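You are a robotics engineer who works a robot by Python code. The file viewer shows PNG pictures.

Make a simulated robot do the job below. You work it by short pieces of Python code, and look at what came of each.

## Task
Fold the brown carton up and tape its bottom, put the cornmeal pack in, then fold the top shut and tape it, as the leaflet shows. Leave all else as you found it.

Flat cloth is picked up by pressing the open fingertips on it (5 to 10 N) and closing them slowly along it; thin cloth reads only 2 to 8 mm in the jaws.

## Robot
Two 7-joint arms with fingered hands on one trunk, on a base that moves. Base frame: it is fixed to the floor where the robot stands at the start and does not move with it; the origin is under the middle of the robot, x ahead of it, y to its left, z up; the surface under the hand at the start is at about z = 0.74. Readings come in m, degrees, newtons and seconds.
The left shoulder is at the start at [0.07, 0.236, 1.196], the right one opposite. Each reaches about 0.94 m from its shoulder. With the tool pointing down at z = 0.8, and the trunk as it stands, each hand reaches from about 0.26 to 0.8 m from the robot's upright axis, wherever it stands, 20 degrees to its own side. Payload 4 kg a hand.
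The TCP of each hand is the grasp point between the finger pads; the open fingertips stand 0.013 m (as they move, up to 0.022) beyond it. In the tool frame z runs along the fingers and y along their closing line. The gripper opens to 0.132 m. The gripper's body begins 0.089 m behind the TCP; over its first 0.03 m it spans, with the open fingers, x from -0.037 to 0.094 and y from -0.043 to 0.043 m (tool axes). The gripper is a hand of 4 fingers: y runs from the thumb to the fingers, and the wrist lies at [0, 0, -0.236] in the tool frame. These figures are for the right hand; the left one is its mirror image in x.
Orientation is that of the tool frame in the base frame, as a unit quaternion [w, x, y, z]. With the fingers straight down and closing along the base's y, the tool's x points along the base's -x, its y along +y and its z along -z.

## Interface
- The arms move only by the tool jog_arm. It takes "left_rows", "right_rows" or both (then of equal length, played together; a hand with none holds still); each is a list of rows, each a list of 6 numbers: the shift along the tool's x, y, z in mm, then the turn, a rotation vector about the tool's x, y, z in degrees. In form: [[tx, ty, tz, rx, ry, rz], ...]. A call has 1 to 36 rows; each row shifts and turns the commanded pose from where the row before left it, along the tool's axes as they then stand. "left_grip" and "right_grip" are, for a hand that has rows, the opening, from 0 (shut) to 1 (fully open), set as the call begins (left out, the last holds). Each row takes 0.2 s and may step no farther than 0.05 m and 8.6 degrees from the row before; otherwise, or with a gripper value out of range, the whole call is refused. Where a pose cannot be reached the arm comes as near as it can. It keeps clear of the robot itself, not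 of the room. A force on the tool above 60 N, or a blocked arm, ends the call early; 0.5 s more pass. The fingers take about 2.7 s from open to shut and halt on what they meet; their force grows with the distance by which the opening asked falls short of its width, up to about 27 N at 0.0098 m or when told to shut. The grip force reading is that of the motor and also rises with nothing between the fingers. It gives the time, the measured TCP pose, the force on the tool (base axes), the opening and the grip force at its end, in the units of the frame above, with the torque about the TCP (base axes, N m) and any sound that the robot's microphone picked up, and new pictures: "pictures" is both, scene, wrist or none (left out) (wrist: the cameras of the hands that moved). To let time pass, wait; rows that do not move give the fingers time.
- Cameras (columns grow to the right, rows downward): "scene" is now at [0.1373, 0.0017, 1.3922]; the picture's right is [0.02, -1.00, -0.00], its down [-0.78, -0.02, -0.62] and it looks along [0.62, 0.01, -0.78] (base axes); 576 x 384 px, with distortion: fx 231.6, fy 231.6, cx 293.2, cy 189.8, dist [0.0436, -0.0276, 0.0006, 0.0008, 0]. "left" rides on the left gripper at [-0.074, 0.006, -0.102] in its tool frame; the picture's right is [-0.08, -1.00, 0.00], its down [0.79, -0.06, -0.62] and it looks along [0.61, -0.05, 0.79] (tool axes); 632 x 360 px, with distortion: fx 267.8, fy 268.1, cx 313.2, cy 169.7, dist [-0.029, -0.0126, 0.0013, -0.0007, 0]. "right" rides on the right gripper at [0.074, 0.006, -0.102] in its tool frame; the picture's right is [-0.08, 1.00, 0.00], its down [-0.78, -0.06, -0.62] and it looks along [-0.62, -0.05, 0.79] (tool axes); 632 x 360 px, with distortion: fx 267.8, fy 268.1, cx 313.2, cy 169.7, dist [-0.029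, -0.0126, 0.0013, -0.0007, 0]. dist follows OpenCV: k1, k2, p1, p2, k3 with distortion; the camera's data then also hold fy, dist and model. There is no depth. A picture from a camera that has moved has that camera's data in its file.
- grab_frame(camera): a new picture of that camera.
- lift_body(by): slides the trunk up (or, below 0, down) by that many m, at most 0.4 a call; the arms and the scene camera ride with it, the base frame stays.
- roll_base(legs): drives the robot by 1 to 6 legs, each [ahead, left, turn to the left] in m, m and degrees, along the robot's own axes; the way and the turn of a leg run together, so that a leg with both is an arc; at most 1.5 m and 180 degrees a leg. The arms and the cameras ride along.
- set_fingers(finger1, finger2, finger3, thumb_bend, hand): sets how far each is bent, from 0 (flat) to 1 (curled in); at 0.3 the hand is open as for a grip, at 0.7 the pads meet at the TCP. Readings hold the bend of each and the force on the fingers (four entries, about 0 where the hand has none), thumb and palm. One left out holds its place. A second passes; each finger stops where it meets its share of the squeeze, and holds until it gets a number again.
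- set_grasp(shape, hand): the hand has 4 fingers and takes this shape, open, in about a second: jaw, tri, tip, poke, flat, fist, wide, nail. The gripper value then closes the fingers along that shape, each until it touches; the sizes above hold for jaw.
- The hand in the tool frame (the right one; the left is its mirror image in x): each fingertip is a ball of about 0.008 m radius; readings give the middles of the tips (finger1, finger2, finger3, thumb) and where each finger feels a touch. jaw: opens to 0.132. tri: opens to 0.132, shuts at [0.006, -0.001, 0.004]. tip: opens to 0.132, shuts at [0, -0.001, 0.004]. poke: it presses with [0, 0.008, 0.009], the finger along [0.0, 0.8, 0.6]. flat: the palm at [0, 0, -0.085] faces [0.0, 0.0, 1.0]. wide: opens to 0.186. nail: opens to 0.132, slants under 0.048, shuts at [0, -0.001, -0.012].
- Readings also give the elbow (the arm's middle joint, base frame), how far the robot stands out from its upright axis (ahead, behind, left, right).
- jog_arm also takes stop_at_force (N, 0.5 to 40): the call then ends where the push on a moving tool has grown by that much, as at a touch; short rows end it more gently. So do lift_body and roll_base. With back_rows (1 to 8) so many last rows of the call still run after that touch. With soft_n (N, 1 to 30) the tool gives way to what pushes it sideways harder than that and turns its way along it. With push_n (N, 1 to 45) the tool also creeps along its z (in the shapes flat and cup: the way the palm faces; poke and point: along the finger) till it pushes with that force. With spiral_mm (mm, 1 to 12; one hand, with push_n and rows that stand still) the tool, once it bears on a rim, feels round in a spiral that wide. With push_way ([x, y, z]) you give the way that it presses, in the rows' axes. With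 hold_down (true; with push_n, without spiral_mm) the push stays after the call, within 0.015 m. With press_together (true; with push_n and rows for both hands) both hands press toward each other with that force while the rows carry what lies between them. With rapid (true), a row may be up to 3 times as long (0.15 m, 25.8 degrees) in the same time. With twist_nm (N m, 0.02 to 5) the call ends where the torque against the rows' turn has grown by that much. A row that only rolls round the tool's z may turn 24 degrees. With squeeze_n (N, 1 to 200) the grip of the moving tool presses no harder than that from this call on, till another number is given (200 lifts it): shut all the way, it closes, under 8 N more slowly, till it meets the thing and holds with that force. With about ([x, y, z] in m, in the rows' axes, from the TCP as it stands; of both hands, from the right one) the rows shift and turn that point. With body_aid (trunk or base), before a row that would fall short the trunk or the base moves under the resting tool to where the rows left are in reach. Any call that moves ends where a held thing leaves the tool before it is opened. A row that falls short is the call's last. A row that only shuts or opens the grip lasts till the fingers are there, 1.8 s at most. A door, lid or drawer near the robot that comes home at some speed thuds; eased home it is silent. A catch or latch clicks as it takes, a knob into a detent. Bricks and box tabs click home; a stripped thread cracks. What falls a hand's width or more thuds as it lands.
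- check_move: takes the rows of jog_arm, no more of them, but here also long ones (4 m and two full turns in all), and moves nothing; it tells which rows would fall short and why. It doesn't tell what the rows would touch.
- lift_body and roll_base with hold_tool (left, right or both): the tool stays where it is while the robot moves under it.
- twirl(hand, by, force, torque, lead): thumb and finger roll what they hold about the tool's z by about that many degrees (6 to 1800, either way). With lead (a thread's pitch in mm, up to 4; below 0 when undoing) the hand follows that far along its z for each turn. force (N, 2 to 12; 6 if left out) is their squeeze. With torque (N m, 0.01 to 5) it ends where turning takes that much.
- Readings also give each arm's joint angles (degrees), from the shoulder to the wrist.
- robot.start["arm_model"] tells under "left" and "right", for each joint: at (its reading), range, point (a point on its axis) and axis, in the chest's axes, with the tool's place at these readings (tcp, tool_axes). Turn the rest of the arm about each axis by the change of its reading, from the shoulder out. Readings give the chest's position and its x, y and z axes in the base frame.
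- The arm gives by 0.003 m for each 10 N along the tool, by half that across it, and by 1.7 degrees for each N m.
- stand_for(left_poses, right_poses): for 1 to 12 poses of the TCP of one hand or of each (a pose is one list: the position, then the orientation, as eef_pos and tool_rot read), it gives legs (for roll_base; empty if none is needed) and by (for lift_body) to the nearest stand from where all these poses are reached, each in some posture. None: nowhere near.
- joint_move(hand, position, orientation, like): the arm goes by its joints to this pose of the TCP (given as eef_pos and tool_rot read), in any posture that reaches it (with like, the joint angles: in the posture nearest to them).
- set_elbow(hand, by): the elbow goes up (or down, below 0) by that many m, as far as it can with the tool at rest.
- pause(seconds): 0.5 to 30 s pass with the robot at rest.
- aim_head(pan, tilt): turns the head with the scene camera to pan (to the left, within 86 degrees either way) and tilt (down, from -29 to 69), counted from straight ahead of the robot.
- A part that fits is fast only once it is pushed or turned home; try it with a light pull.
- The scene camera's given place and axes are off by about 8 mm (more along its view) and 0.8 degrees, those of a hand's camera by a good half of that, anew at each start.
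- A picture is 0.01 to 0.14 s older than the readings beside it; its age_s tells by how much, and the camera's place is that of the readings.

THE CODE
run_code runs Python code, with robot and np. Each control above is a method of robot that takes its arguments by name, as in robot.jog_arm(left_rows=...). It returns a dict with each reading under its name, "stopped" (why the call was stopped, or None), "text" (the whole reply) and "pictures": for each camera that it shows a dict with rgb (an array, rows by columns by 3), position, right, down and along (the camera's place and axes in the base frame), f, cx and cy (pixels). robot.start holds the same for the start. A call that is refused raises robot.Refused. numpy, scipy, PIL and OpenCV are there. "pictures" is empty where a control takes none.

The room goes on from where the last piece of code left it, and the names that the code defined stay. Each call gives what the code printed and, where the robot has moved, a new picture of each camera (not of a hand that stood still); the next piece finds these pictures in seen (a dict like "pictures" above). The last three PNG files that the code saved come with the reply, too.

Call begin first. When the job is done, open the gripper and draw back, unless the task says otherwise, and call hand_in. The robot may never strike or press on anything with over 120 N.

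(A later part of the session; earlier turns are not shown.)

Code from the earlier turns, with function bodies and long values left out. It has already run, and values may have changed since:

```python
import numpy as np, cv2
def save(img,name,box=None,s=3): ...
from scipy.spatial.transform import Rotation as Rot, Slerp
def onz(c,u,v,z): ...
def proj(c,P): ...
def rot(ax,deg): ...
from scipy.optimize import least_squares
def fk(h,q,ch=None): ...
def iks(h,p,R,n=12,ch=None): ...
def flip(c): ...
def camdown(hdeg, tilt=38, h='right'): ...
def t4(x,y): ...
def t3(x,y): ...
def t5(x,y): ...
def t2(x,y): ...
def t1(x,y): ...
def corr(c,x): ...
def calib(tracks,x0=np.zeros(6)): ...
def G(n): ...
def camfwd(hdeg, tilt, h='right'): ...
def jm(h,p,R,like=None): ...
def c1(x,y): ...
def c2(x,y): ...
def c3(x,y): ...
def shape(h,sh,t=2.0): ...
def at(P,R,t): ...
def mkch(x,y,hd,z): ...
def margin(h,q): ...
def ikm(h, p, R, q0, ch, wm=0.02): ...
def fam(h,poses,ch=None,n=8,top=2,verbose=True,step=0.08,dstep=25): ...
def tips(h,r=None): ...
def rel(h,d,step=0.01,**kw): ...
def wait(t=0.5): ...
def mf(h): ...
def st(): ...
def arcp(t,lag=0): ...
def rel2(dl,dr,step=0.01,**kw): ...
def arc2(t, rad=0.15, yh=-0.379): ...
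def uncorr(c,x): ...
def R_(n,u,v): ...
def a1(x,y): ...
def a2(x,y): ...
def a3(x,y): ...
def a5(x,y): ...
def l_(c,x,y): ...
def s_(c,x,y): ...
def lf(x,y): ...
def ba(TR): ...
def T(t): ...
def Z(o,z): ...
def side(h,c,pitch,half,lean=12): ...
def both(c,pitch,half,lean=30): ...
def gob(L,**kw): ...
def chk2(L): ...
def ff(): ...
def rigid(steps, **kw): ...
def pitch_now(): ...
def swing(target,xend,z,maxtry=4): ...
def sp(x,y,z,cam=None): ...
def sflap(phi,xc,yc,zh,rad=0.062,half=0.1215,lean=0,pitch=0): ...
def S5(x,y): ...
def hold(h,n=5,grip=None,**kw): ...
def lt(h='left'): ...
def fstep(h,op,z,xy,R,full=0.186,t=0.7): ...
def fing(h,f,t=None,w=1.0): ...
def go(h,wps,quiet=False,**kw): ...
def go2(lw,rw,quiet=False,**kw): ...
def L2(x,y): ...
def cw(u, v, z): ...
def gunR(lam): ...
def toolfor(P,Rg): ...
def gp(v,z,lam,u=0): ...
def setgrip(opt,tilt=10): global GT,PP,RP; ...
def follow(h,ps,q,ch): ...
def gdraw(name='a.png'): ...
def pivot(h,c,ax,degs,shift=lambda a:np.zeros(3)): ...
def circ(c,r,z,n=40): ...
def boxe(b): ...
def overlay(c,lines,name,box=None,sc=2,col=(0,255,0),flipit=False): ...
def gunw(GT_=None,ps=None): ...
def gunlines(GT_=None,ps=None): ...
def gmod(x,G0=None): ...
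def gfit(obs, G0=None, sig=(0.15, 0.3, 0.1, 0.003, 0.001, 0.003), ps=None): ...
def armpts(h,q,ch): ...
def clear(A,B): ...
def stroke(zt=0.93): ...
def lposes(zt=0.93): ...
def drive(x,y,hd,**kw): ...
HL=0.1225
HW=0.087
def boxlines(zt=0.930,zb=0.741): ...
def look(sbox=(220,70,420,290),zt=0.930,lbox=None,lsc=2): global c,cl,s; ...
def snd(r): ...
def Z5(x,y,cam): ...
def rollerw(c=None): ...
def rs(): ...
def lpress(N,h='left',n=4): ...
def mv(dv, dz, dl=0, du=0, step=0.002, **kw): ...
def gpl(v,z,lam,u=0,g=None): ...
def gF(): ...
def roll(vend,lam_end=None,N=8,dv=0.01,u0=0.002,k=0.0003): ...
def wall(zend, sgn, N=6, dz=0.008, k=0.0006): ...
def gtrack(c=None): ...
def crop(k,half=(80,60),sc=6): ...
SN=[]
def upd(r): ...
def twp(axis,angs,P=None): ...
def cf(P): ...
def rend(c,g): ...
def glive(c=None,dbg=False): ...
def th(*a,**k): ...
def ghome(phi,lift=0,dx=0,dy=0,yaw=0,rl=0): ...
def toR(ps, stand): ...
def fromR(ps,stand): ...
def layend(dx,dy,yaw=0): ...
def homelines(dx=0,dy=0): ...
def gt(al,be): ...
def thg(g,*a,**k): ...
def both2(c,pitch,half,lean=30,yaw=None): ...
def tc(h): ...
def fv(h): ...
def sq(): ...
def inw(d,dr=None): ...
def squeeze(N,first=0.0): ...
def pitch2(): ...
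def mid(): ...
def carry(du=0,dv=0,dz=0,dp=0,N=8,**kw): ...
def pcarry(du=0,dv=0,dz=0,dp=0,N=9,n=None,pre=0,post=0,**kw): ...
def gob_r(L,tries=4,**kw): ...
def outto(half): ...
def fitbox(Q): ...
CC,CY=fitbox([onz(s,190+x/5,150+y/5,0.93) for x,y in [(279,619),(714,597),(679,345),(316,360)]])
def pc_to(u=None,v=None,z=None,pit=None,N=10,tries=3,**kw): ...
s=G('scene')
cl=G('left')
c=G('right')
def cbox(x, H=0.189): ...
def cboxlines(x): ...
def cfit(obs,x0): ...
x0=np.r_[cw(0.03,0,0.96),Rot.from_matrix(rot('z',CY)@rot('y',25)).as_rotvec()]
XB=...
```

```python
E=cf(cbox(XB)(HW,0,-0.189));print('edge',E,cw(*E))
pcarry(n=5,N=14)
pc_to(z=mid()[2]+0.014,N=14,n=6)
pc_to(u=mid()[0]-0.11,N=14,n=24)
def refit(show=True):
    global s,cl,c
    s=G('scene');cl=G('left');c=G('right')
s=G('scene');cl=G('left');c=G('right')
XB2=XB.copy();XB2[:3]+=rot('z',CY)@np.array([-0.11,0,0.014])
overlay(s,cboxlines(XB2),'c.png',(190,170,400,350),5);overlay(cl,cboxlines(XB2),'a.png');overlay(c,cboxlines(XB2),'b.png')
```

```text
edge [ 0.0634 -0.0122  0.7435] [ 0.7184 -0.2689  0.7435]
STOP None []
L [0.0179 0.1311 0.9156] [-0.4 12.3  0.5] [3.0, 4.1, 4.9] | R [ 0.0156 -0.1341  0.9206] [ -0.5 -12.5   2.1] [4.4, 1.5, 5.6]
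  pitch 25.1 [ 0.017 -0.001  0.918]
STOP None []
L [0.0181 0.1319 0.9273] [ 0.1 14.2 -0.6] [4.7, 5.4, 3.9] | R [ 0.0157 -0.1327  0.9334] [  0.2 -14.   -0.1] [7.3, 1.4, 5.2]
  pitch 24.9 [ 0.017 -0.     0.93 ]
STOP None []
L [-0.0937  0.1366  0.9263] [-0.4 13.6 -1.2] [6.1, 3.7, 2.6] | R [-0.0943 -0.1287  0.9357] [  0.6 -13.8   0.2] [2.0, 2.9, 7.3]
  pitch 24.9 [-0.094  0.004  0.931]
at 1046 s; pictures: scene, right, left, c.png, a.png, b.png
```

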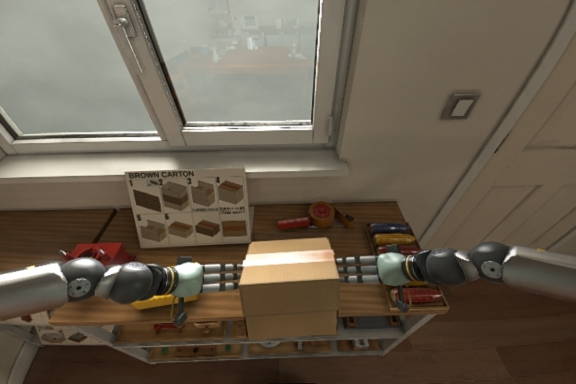

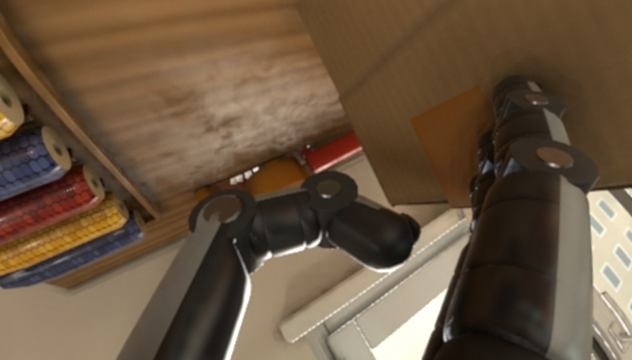

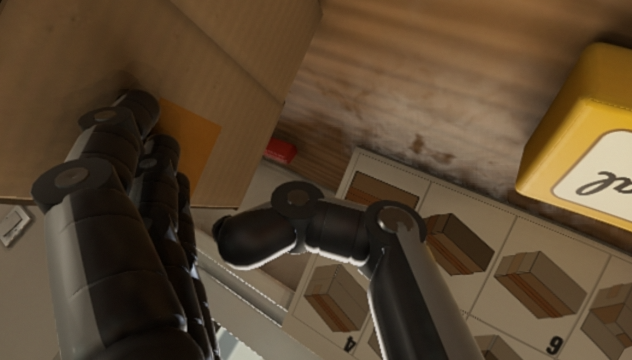

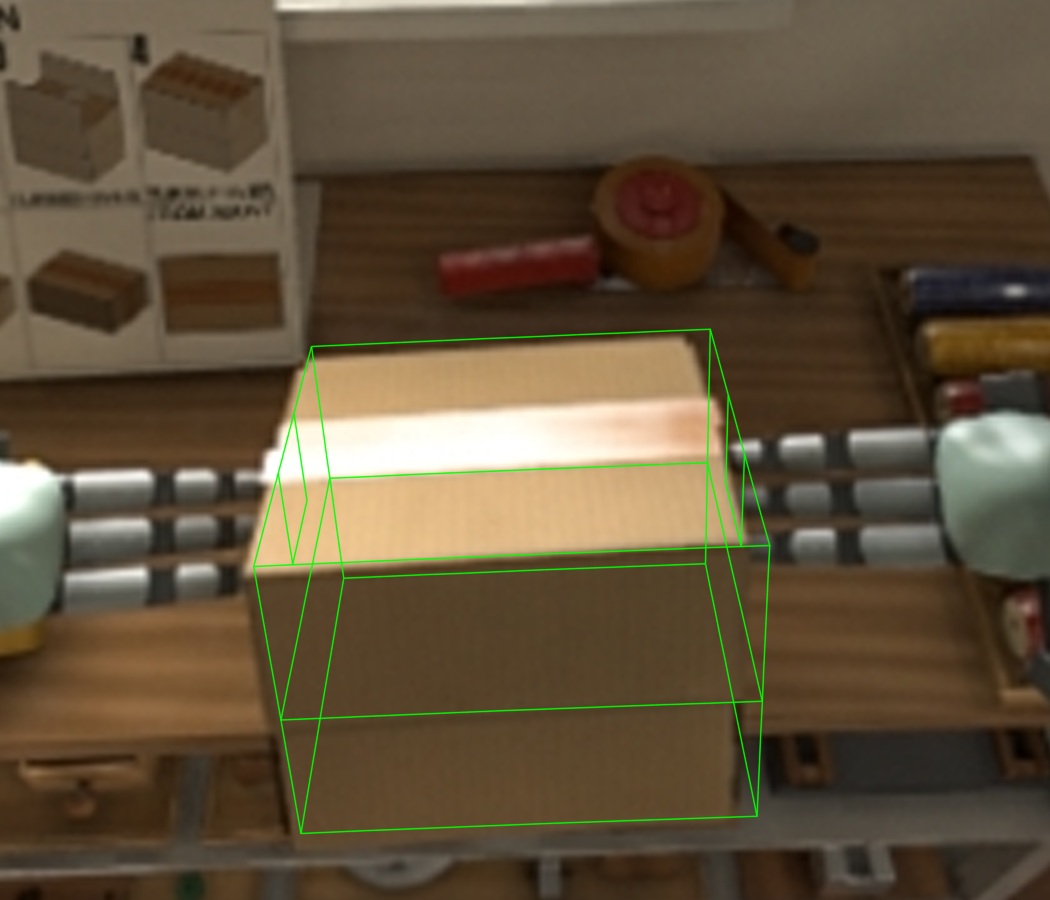

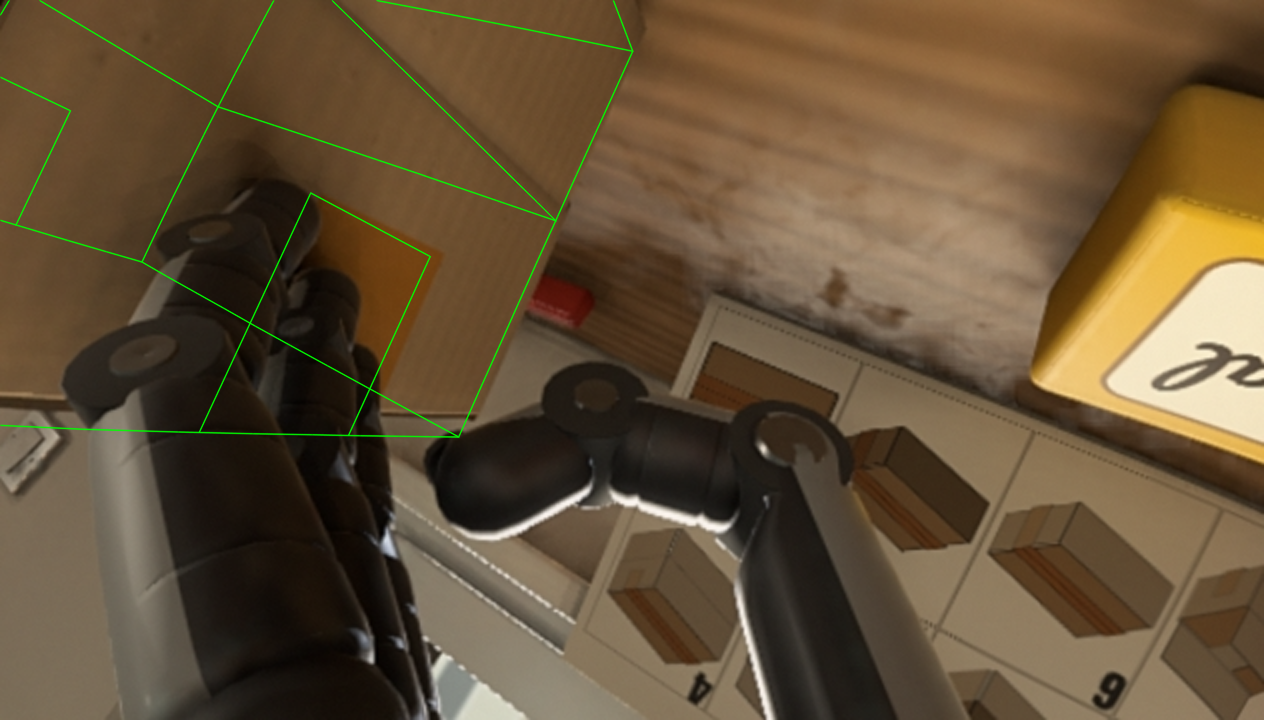

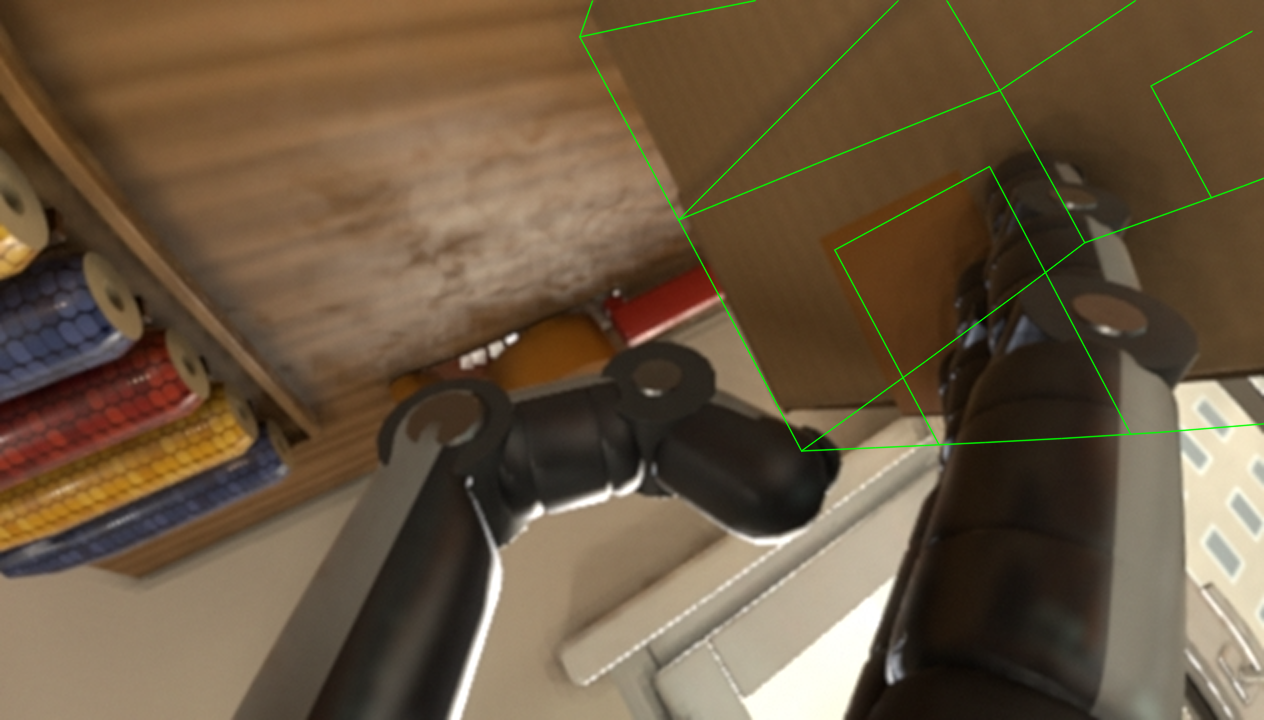

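```python
m=mid();Eu=m[0]+0.047;print(Eu)
def arc(th_,eu,ez): a=np.radians(th_-35.6);return eu+0.187*np.sin(a),ez+0.187*np.cos(a)
chk2([both2(cw(arc(71,Eu-0.02,0.75)[0],0,arc(71,0,0.75)[1]),-25,0.132),both2(cw(arc(90,Eu-0.025,0.741)[0],0,arc(90,0,0.741)[1]),-20,0.132)])
for th_,eu in [(36,Eu),(51,Eu-0.005),(62,Eu-0.012)]:
    u_,z_=arc(th_,eu,0.752);pc_to(u=u_,v=0,z=z_,pit=25-(th_-21),N=14,n=16)
s=G('scene');cl=G('left');c=G('right')
def xb(th_,g=(-0.022,-0.037)):
    R=rot('z',CY)@rot('y',th_);return np.r_[cw(*mid())-R@np.array([g[0],0,g[1]]),Rot.from_matrix(R).as_rotvec()]
XB2=xb(62)
overlay(s,cboxlines(XB2),'c.png',(190,170,400,350),5);overlay(cl,cboxlines(XB2),'a.png');overlay(c,cboxlines(XB2),'b.png')
```

```text
-0.04698570257861333
every row is in reach
STOP None []
L [-0.0459  0.1318  0.9332] [-0.3 16.1 -1.5] [6.5, 5.4, 5.4] | R [-0.0462 -0.1319  0.9497] [  0.  -16.    0.9] [1.5, 12.0, 3.8]
  pitch 10.0 [-0.046 -0.     0.941]
STOP None []
L [-0.0037  0.1333  0.9236] [-0.2 12.9 -1.5] [5.6, 4.9, 2.6] | R [-0.0002 -0.1324  0.9406] [  0.4 -12.8   0.1] [4.1, 7.8, 1.3]
  pitch -4.8 [-0.002  0.     0.932]
STOP None []
L [0.022  0.1308 0.9114] [-0.3 14.  -1.5] [5.8, 5.6, 3.0] | R [ 0.0265 -0.1341  0.9238] [ -0.  -14.1   0.2] [7.1, 7.3, 0.0]
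  pitch -16.0 [ 0.024 -0.002  0.918]
at 1059 s; pictures: scene, right, left, c.png, a.png, b.png
```

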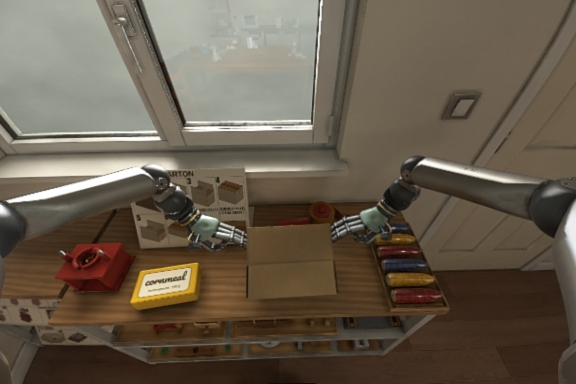

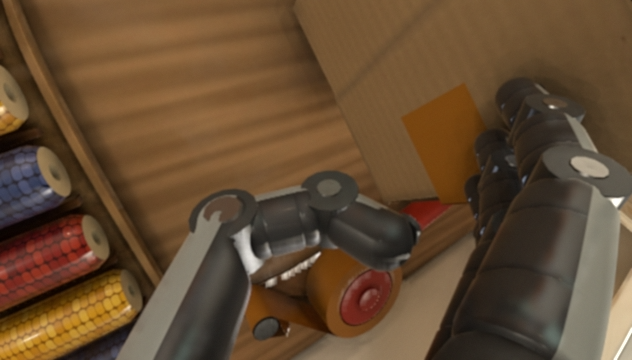

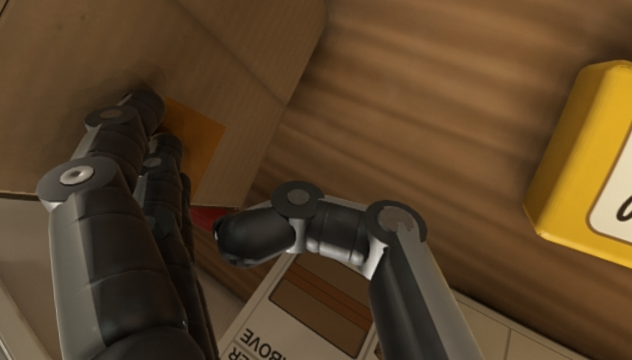

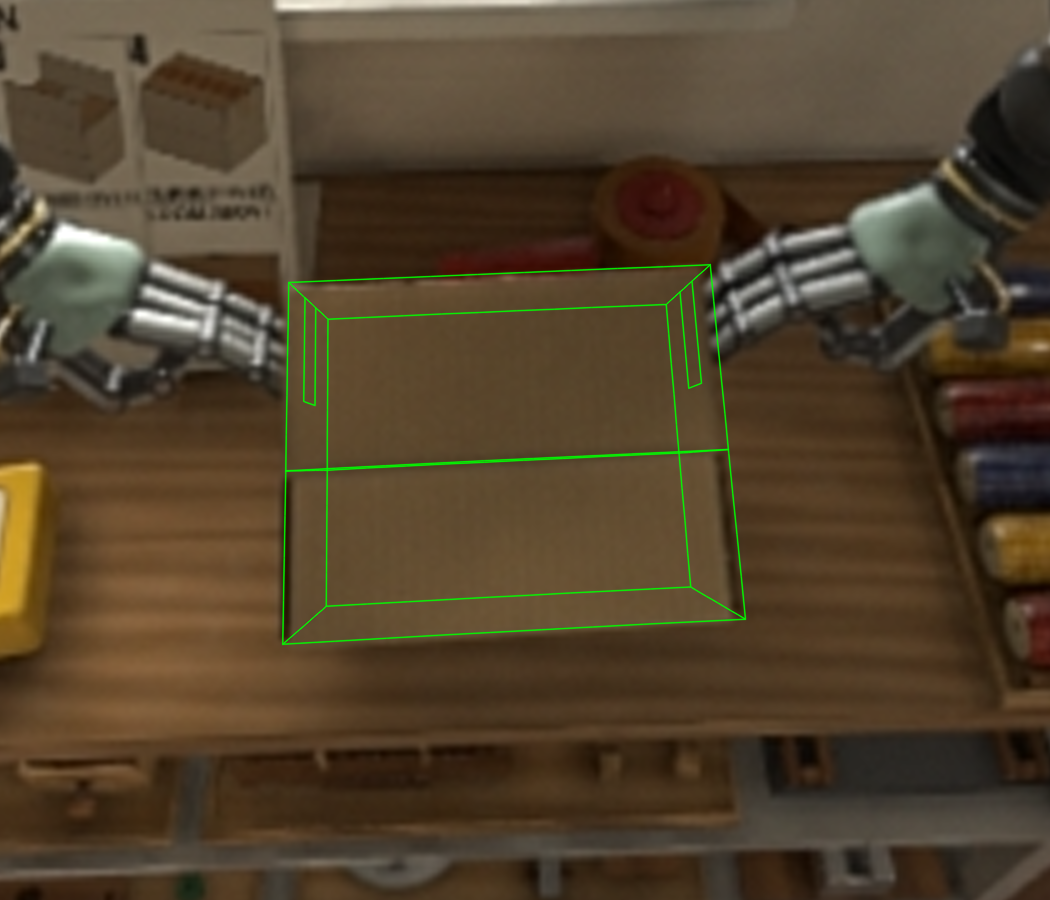

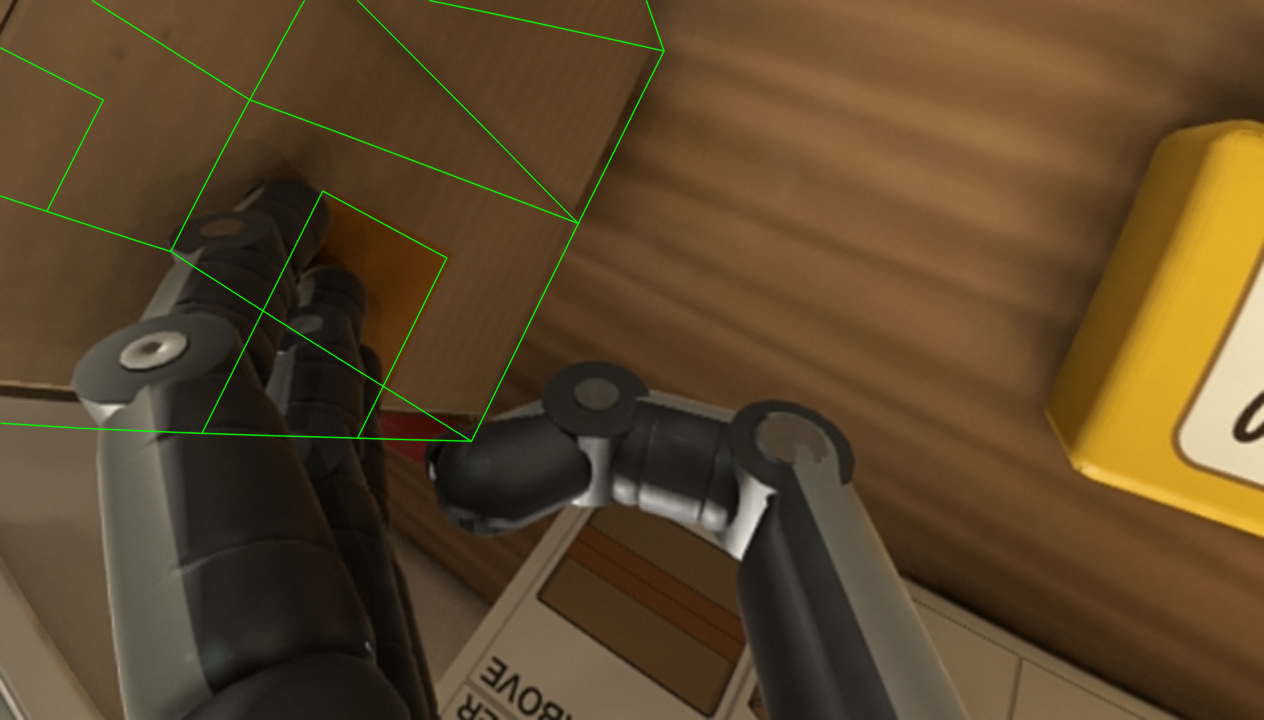

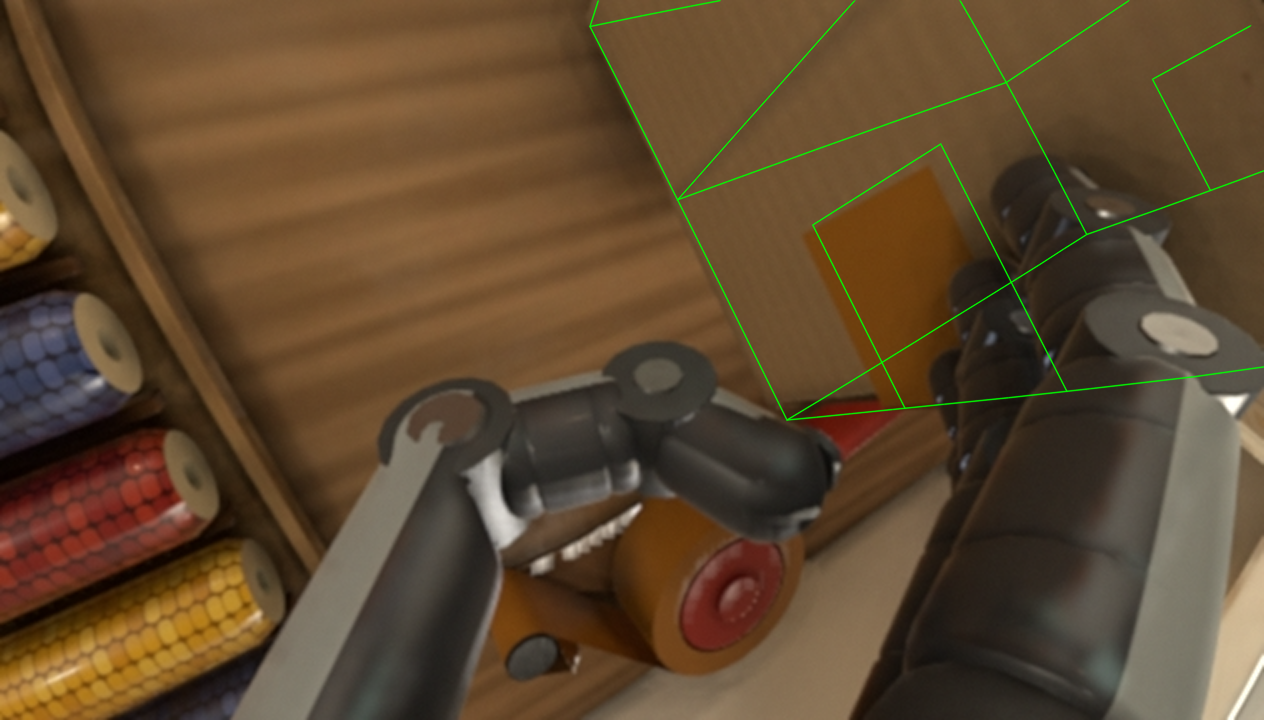

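```python
eu=Eu-0.028
u_,z_=arc(74,eu,0.750);chk2([both2(cw(u_,0,z_),-28,0.132),both2(cw(arc(90,eu,0.741)[0],0,arc(90,0,0.741)[1]),-28,0.132)])
pc_to(u=u_,v=0,z=z_,pit=-28,N=14,n=16)
u_,z_=arc(76,eu,0.741);pc_to(u=u_,z=z_,N=8,n=8)
for th_ in (83,89):
    u_,z_=arc(th_,eu,0.741);pc_to(u=u_,z=z_,N=6,n=10)
s=G('scene');cl=G('left');c=G('right')
XB2=xb(89)
overlay(s,cboxlines(XB2),'c.png',(190,170,400,350),5);overlay(cl,cboxlines(XB2),'a.png');overlay(c,cboxlines(XB2),'b.png');print(SN)
```

```text
right hand would fall short: row 2 (row 2: joint 3 at its end (1 is at the shoulder); short by 0.011 m and 0.0 degrees; another posture of the arm reaches the last pose; with body_aid the robot looks for a place from which the rows are in reach)
STOP None []
L [0.0393 0.1325 0.8905] [-0.2 13.8 -1.4] [4.3, 5.3, 3.6] | R [ 0.0468 -0.1328  0.9027] [  0.2 -13.7   0. ] [7.3, 5.7, 0.0]
  pitch -28.1 [ 0.043 -0.     0.897]
STOP None []
L [0.0431 0.1317 0.8811] [ 0.   8.5 -1.1] [4.9, 2.7, 0.9] | R [ 0.0486 -0.1358  0.8904] [ 0.5 -8.2  1.1] [7.8, 0.8, 0.0]
  pitch -28.2 [ 0.046 -0.002  0.886]
STOP stopped in row 3 (right hand): the held thing left the tool; the commanded pose is now the measured one []
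L [0.0471 0.1311 0.8798] [ 0.   2.  -0.9] [1.3, 0.9, 0.0] | R [ 0.0507 -0.1353  0.8878] [ 0.3 -2.4 -0.3] [1.4, 0.8, 0.1]
  pitch -28.1 [ 0.049 -0.002  0.884]
STOP None []
L [0.0469 0.131  0.8788] [ 0.3  5.5 -0.4] [2.7, 2.8, 0.1] | R [ 0.0487 -0.136   0.8868] [ 0.4 -5.8  0.1] [3.6, 1.7, 0.1]
  pitch -28.1 [ 0.048 -0.003  0.883]
STOP None []
L [0.0624 0.1308 0.864 ] [ 0.1  6.5 -0.4] [4.2, 2.4, 0.0] | R [ 0.0654 -0.1342  0.8713] [ 0.2 -6.7 -0.2] [4.9, 1.6, 0.0]
  pitch -28.3 [ 0.064 -0.002  0.868]
STOP None []
L [0.074  0.1305 0.8499] [-1.1  6.9  1.6] [3.0, 2.9, 0.1] | R [ 0.0763 -0.1361  0.8581] [-0.2 -6.2  1.8] [3.0, 3.8, 0.0]
  pitch -28.3 [ 0.075 -0.003  0.854]
[(845.9, 'heard: snap')]
at 1075 s; pictures: scene, right, left, c.png, a.png, b.png
```

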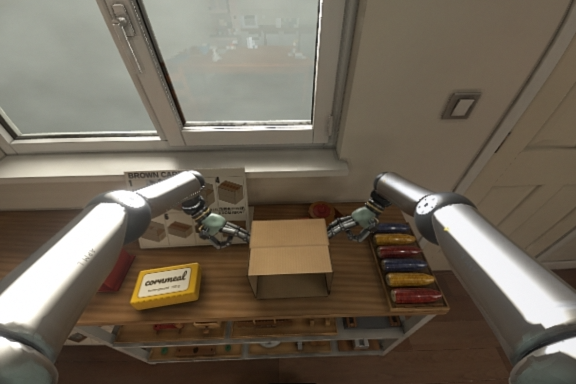

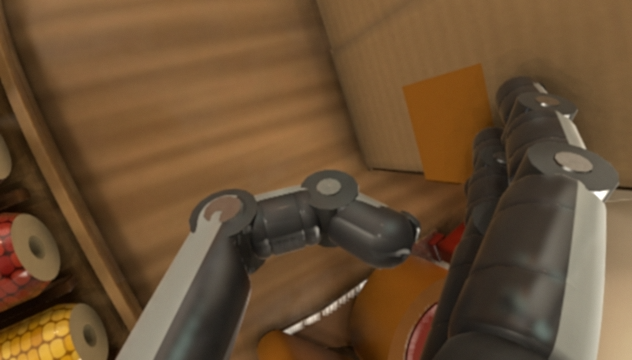

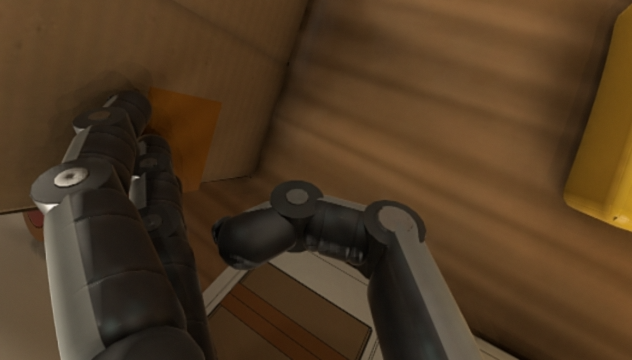

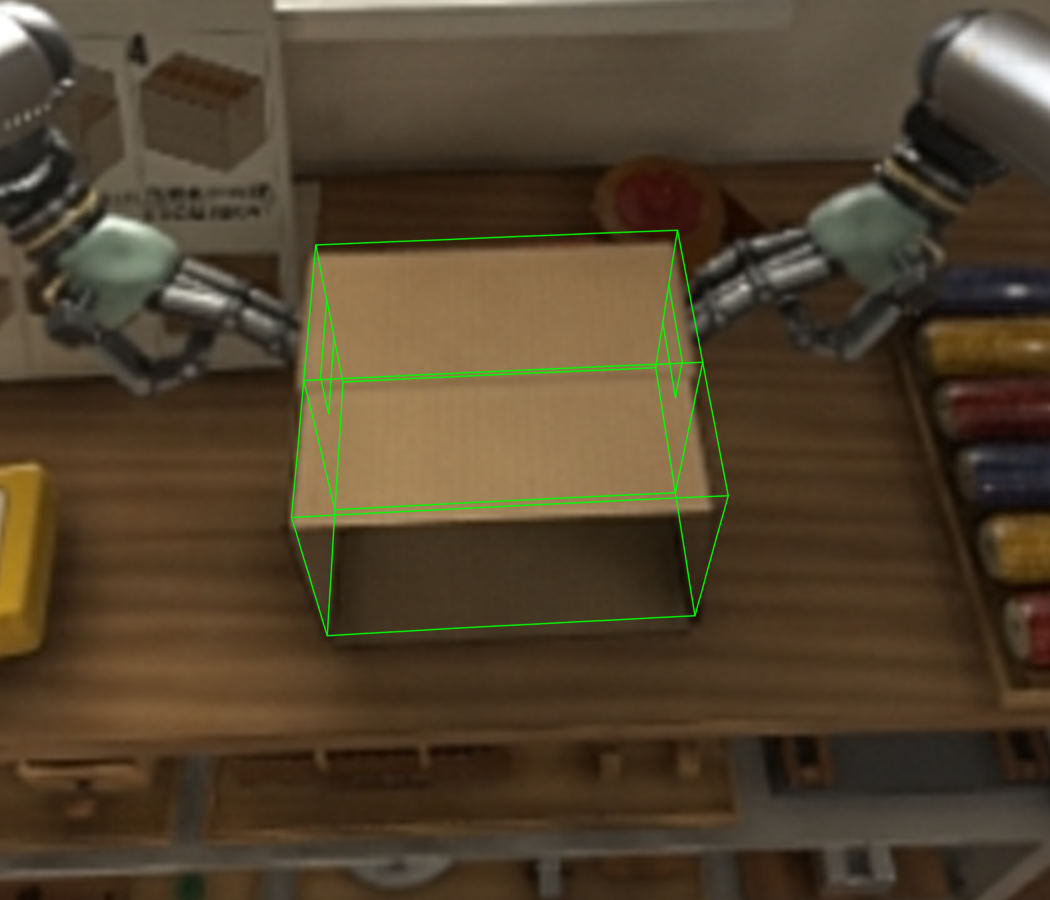

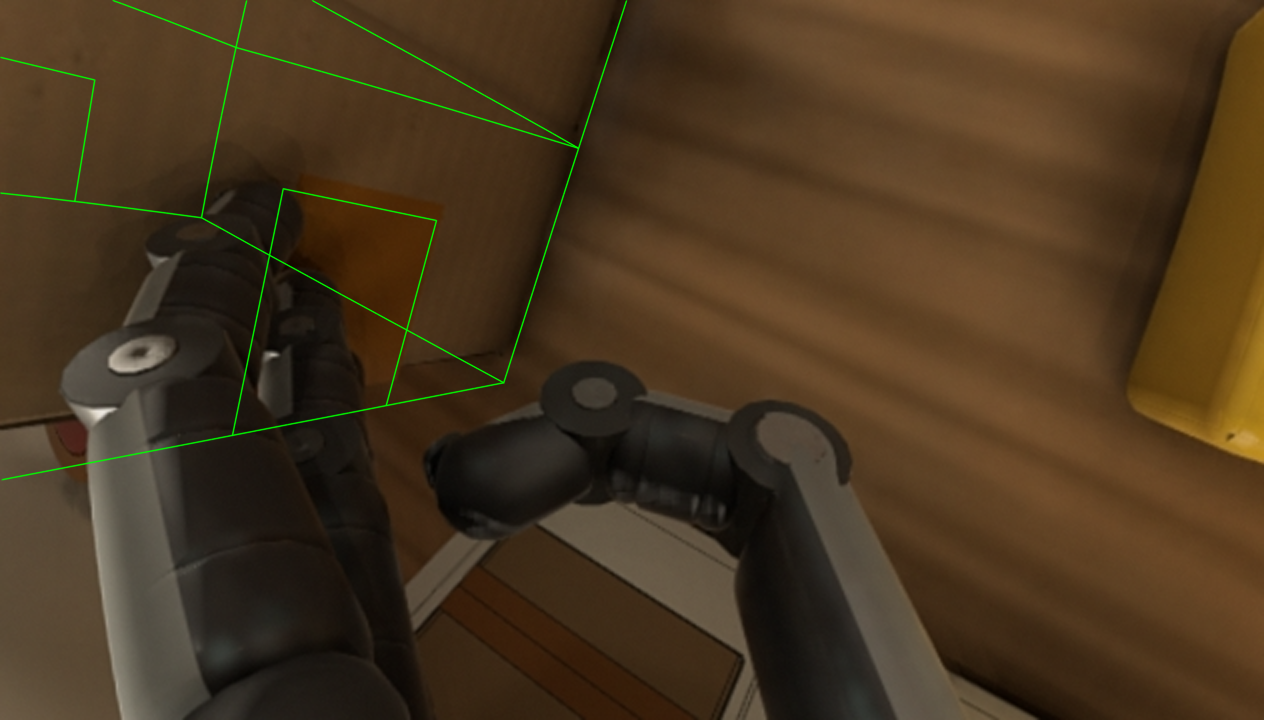

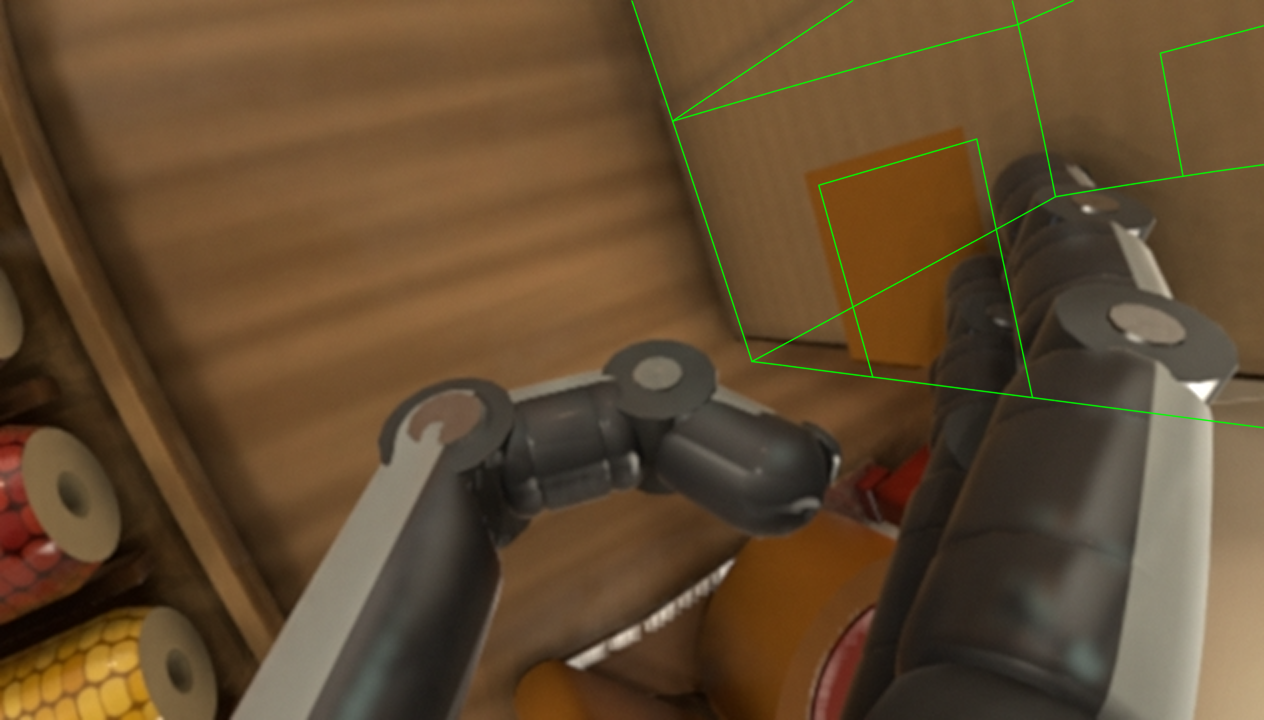

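```python
outto(0.15);fing('left',0.2,1.0,0);fing('right',0.2,1.0,0.5)
gob_r([both2(cw(0.05,0,0.90),0,0.152),both2(cw(0.042,0,0.90),64,0.15)],step=0.015)
s=G('scene');save(s['rgb'],'c.png',(190,170,400,350),5)
L=both2(cw(0.042,0,0.85),64,0.147)
for i,h in enumerate(('left','right')):
    p,R=L[i];print('tcp',p.round(3),'cam',(p+R@[-0.094 if h=='left' else 0.094,0.006,-0.102]).round(3),'wrist',(p-0.236*R[:,2]).round(3))
```

```text
STOPPED: stopped in row 4 (left hand): the held thing left the tool; the commanded pose is now the measured one
tcp [ 0.754 -0.039  0.831] cam [0.635 0.017 0.787] wrist [0.581 0.094 0.921]
tcp [ 0.718 -0.478  0.831] cam [ 0.591 -0.513  0.787] wrist [ 0.525 -0.58   0.921]
at 1087 s; pictures: scene, right, left, c.png
```

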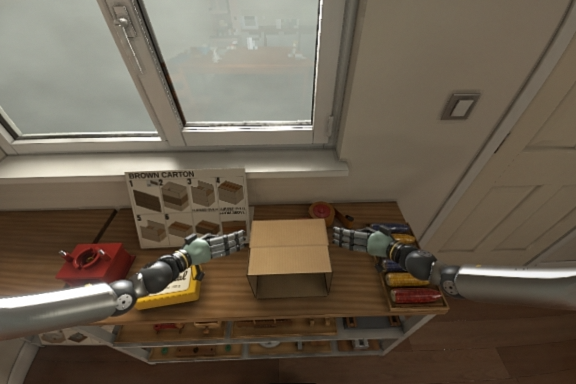

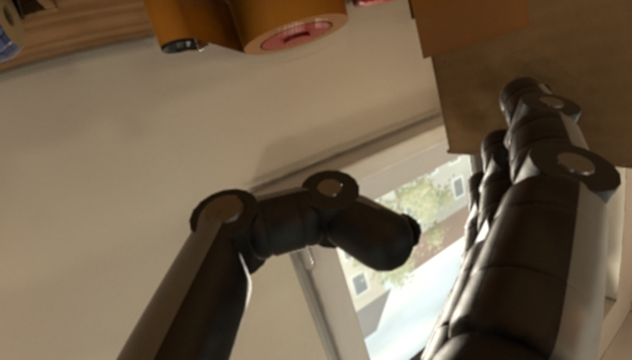

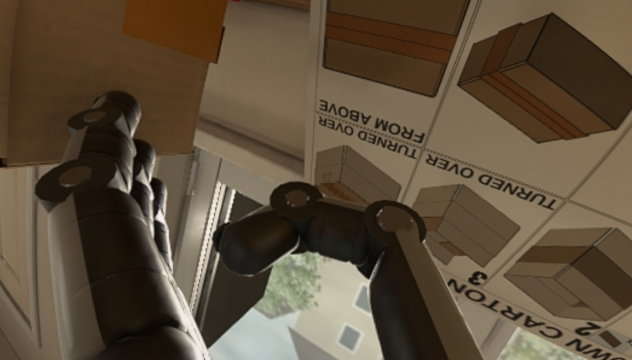

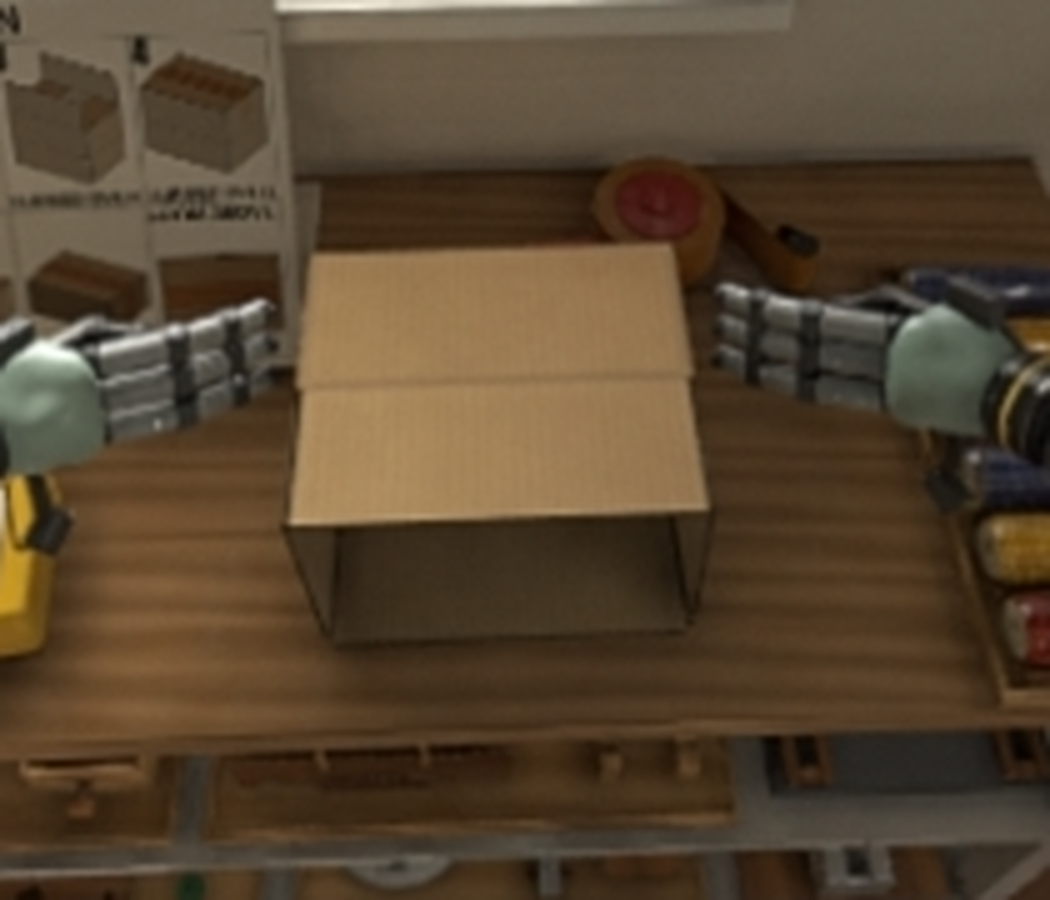

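```python
Q=[onz(s,190+x/5,170+y/5,0.915) for x,y in [(291,525),(711,510),(675,243),(311,254)]];print([cf(q).round(3) for q in Q]);fitbox(Q)
print('hinge',cf(onz(s,190+497/5,170+381/5,0.915)))
uf=(cf(Q[2])[0]+cf(Q[3])[0])/2;vm=np.mean([cf(q)[1] for q in Q]);print(uf,vm)
gob_r([both2(cw(uf-0.058,vm,0.85),64,0.146),both2(cw(uf-0.058,vm,0.85),64,0.139)],step=0.006,stop_at_force=4);sq()
pcarry(n=10,N=14)
pc_to(z=0.862,N=14,n=5)
chk2([both2(cw(0.02,0,0.885),64,0.132),both2(cw(0.02,0,0.885),20,0.132),both2(cw(0.02,0,0.85),-26,0.132),both2(cw(0.02,0,0.80),-26,0.132),both2(cw(0.02,0,0.80),-26,0.15)])
```

```text
[array([-0.083,  0.119,  0.915]), array([-0.087, -0.116,  0.915]), array([ 0.102, -0.124,  0.915]), array([0.106, 0.122, 0.915])]
centre [ 0.6655 -0.252   0.915 ] yaw -5.6 -5.6 size 0.2407 0.1891
hinge [0.0013 0.001  0.915 ]
0.10380468240250867 0.00029391810053013
L [0.0448 0.1405 0.8491] [ 0.3  0.1 -0.2] [0.0, 0.0, 0.0] | R [ 0.0467 -0.1361  0.8507] [-0.5  0.4  0.1] [0.0, 0.0, 0.1]
STOP None []
L [0.0456 0.135  0.8471] [ 0.1 14.9  2.9] [8.5, 4.3, 2.3] | R [ 0.0462 -0.1307  0.8515] [ -0.7 -15.1   2. ] [4.3, 8.7, 2.2]
  pitch 63.9 [0.046 0.002 0.849]
STOP None []
L [0.0453 0.1346 0.8586] [ 0.4 15.6 -0.6] [6.3, 4.2, 7.3] | R [ 0.0458 -0.1329  0.8615] [ -0.1 -15.4  -0.2] [6.6, 0.9, 10.4]
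  pitch 63.9 [0.046 0.001 0.86 ]
every row is in reach
at 1096 s; pictures: scene, right, left
```

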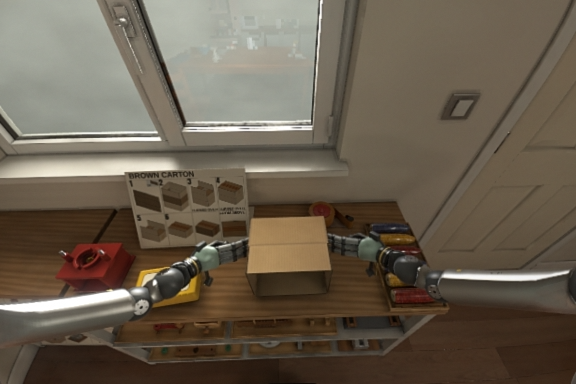

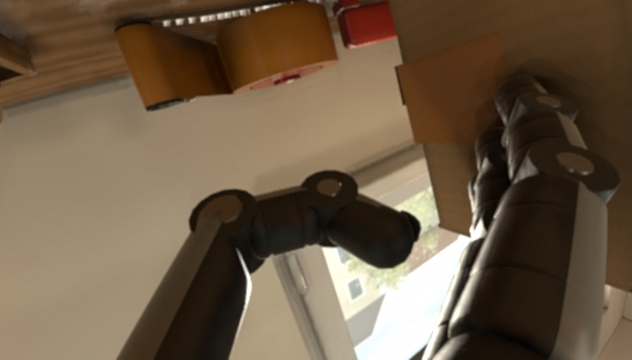

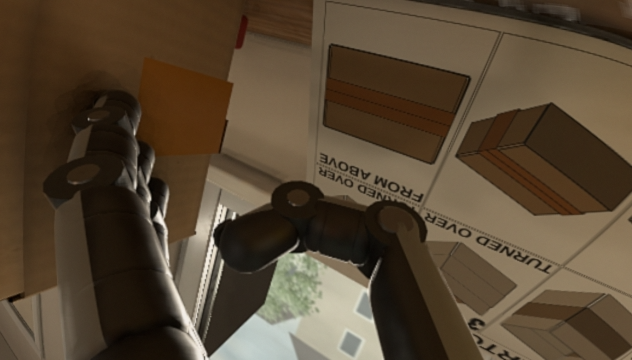

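```python
def xb2(ph):
    R=rot('z',CY)@rot('y',90+ph);return np.r_[cw(*mid())-R@np.array([-0.021,0,-0.058]),Rot.from_matrix(R).as_rotvec()]
pc_to(u=0.035,z=0.872,N=14,n=6)
for ph in (15,30,45,60):
    r=pc_to(u=0.035-0.012*ph/60,v=0,z=0.755+0.1226*np.cos(np.radians(ph-28)),pit=64-ph,N=14,n=15)
s=G('scene');cl=G('left');c=G('right')
XB2=xb2(60)
overlay(s,cboxlines(XB2),'c.png',(190,170,400,350),5);overlay(cl,cboxlines(XB2),'a.png');overlay(c,cboxlines(XB2),'b.png');print(SN)
```

```text
STOP None []
L [0.036  0.1328 0.871 ] [ 0.2 13.9 -0.2] [0.9, 7.0, 4.6] | R [ 0.0409 -0.1321  0.8711] [ -0.7 -14.2  -1.3] [0.0, 6.5, 5.8]
  pitch 64.0 [0.038 0.    0.871]
STOP None []
L [0.0327 0.1339 0.8736] [ 0.5 14.  -0.8] [2.1, 2.4, 7.2] | R [ 0.0315 -0.1319  0.8761] [ -0.6 -13.8  -0.4] [1.4, 6.7, 3.6]
  pitch 49.0 [0.032 0.001 0.875]
STOP None []
L [0.0273 0.1348 0.8789] [ 0.4 17.4 -0.2] [7.0, 4.5, 8.1] | R [ 0.0252 -0.1298  0.8845] [  0.1 -17.4  -0.6] [9.4, 4.2, 5.9]
  pitch 34.2 [0.026 0.002 0.882]
STOP None []
L [0.024  0.1272 0.8783] [ 0.6 16.  -0.4] [6.9, 3.3, 6.9] | R [ 0.0276 -0.1363  0.8716] [ -0.6 -16.7   3.1] [7.6, 9.5, 1.1]
  pitch 19.1 [ 0.026 -0.005  0.875]
STOP None []
L [0.0224 0.135  0.8548] [-0.1 12.9 -0.4] [2.3, 8.9, 1.1] | R [ 0.0244 -0.1279  0.8572] [ -0.4 -13.6   3.2] [5.9, 3.5, 3.1]
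  pitch 4.3 [0.023 0.004 0.856]
[(845.9, 'heard: snap')]
at 1115 s; pictures: scene, right, left, c.png, a.png, b.png
```

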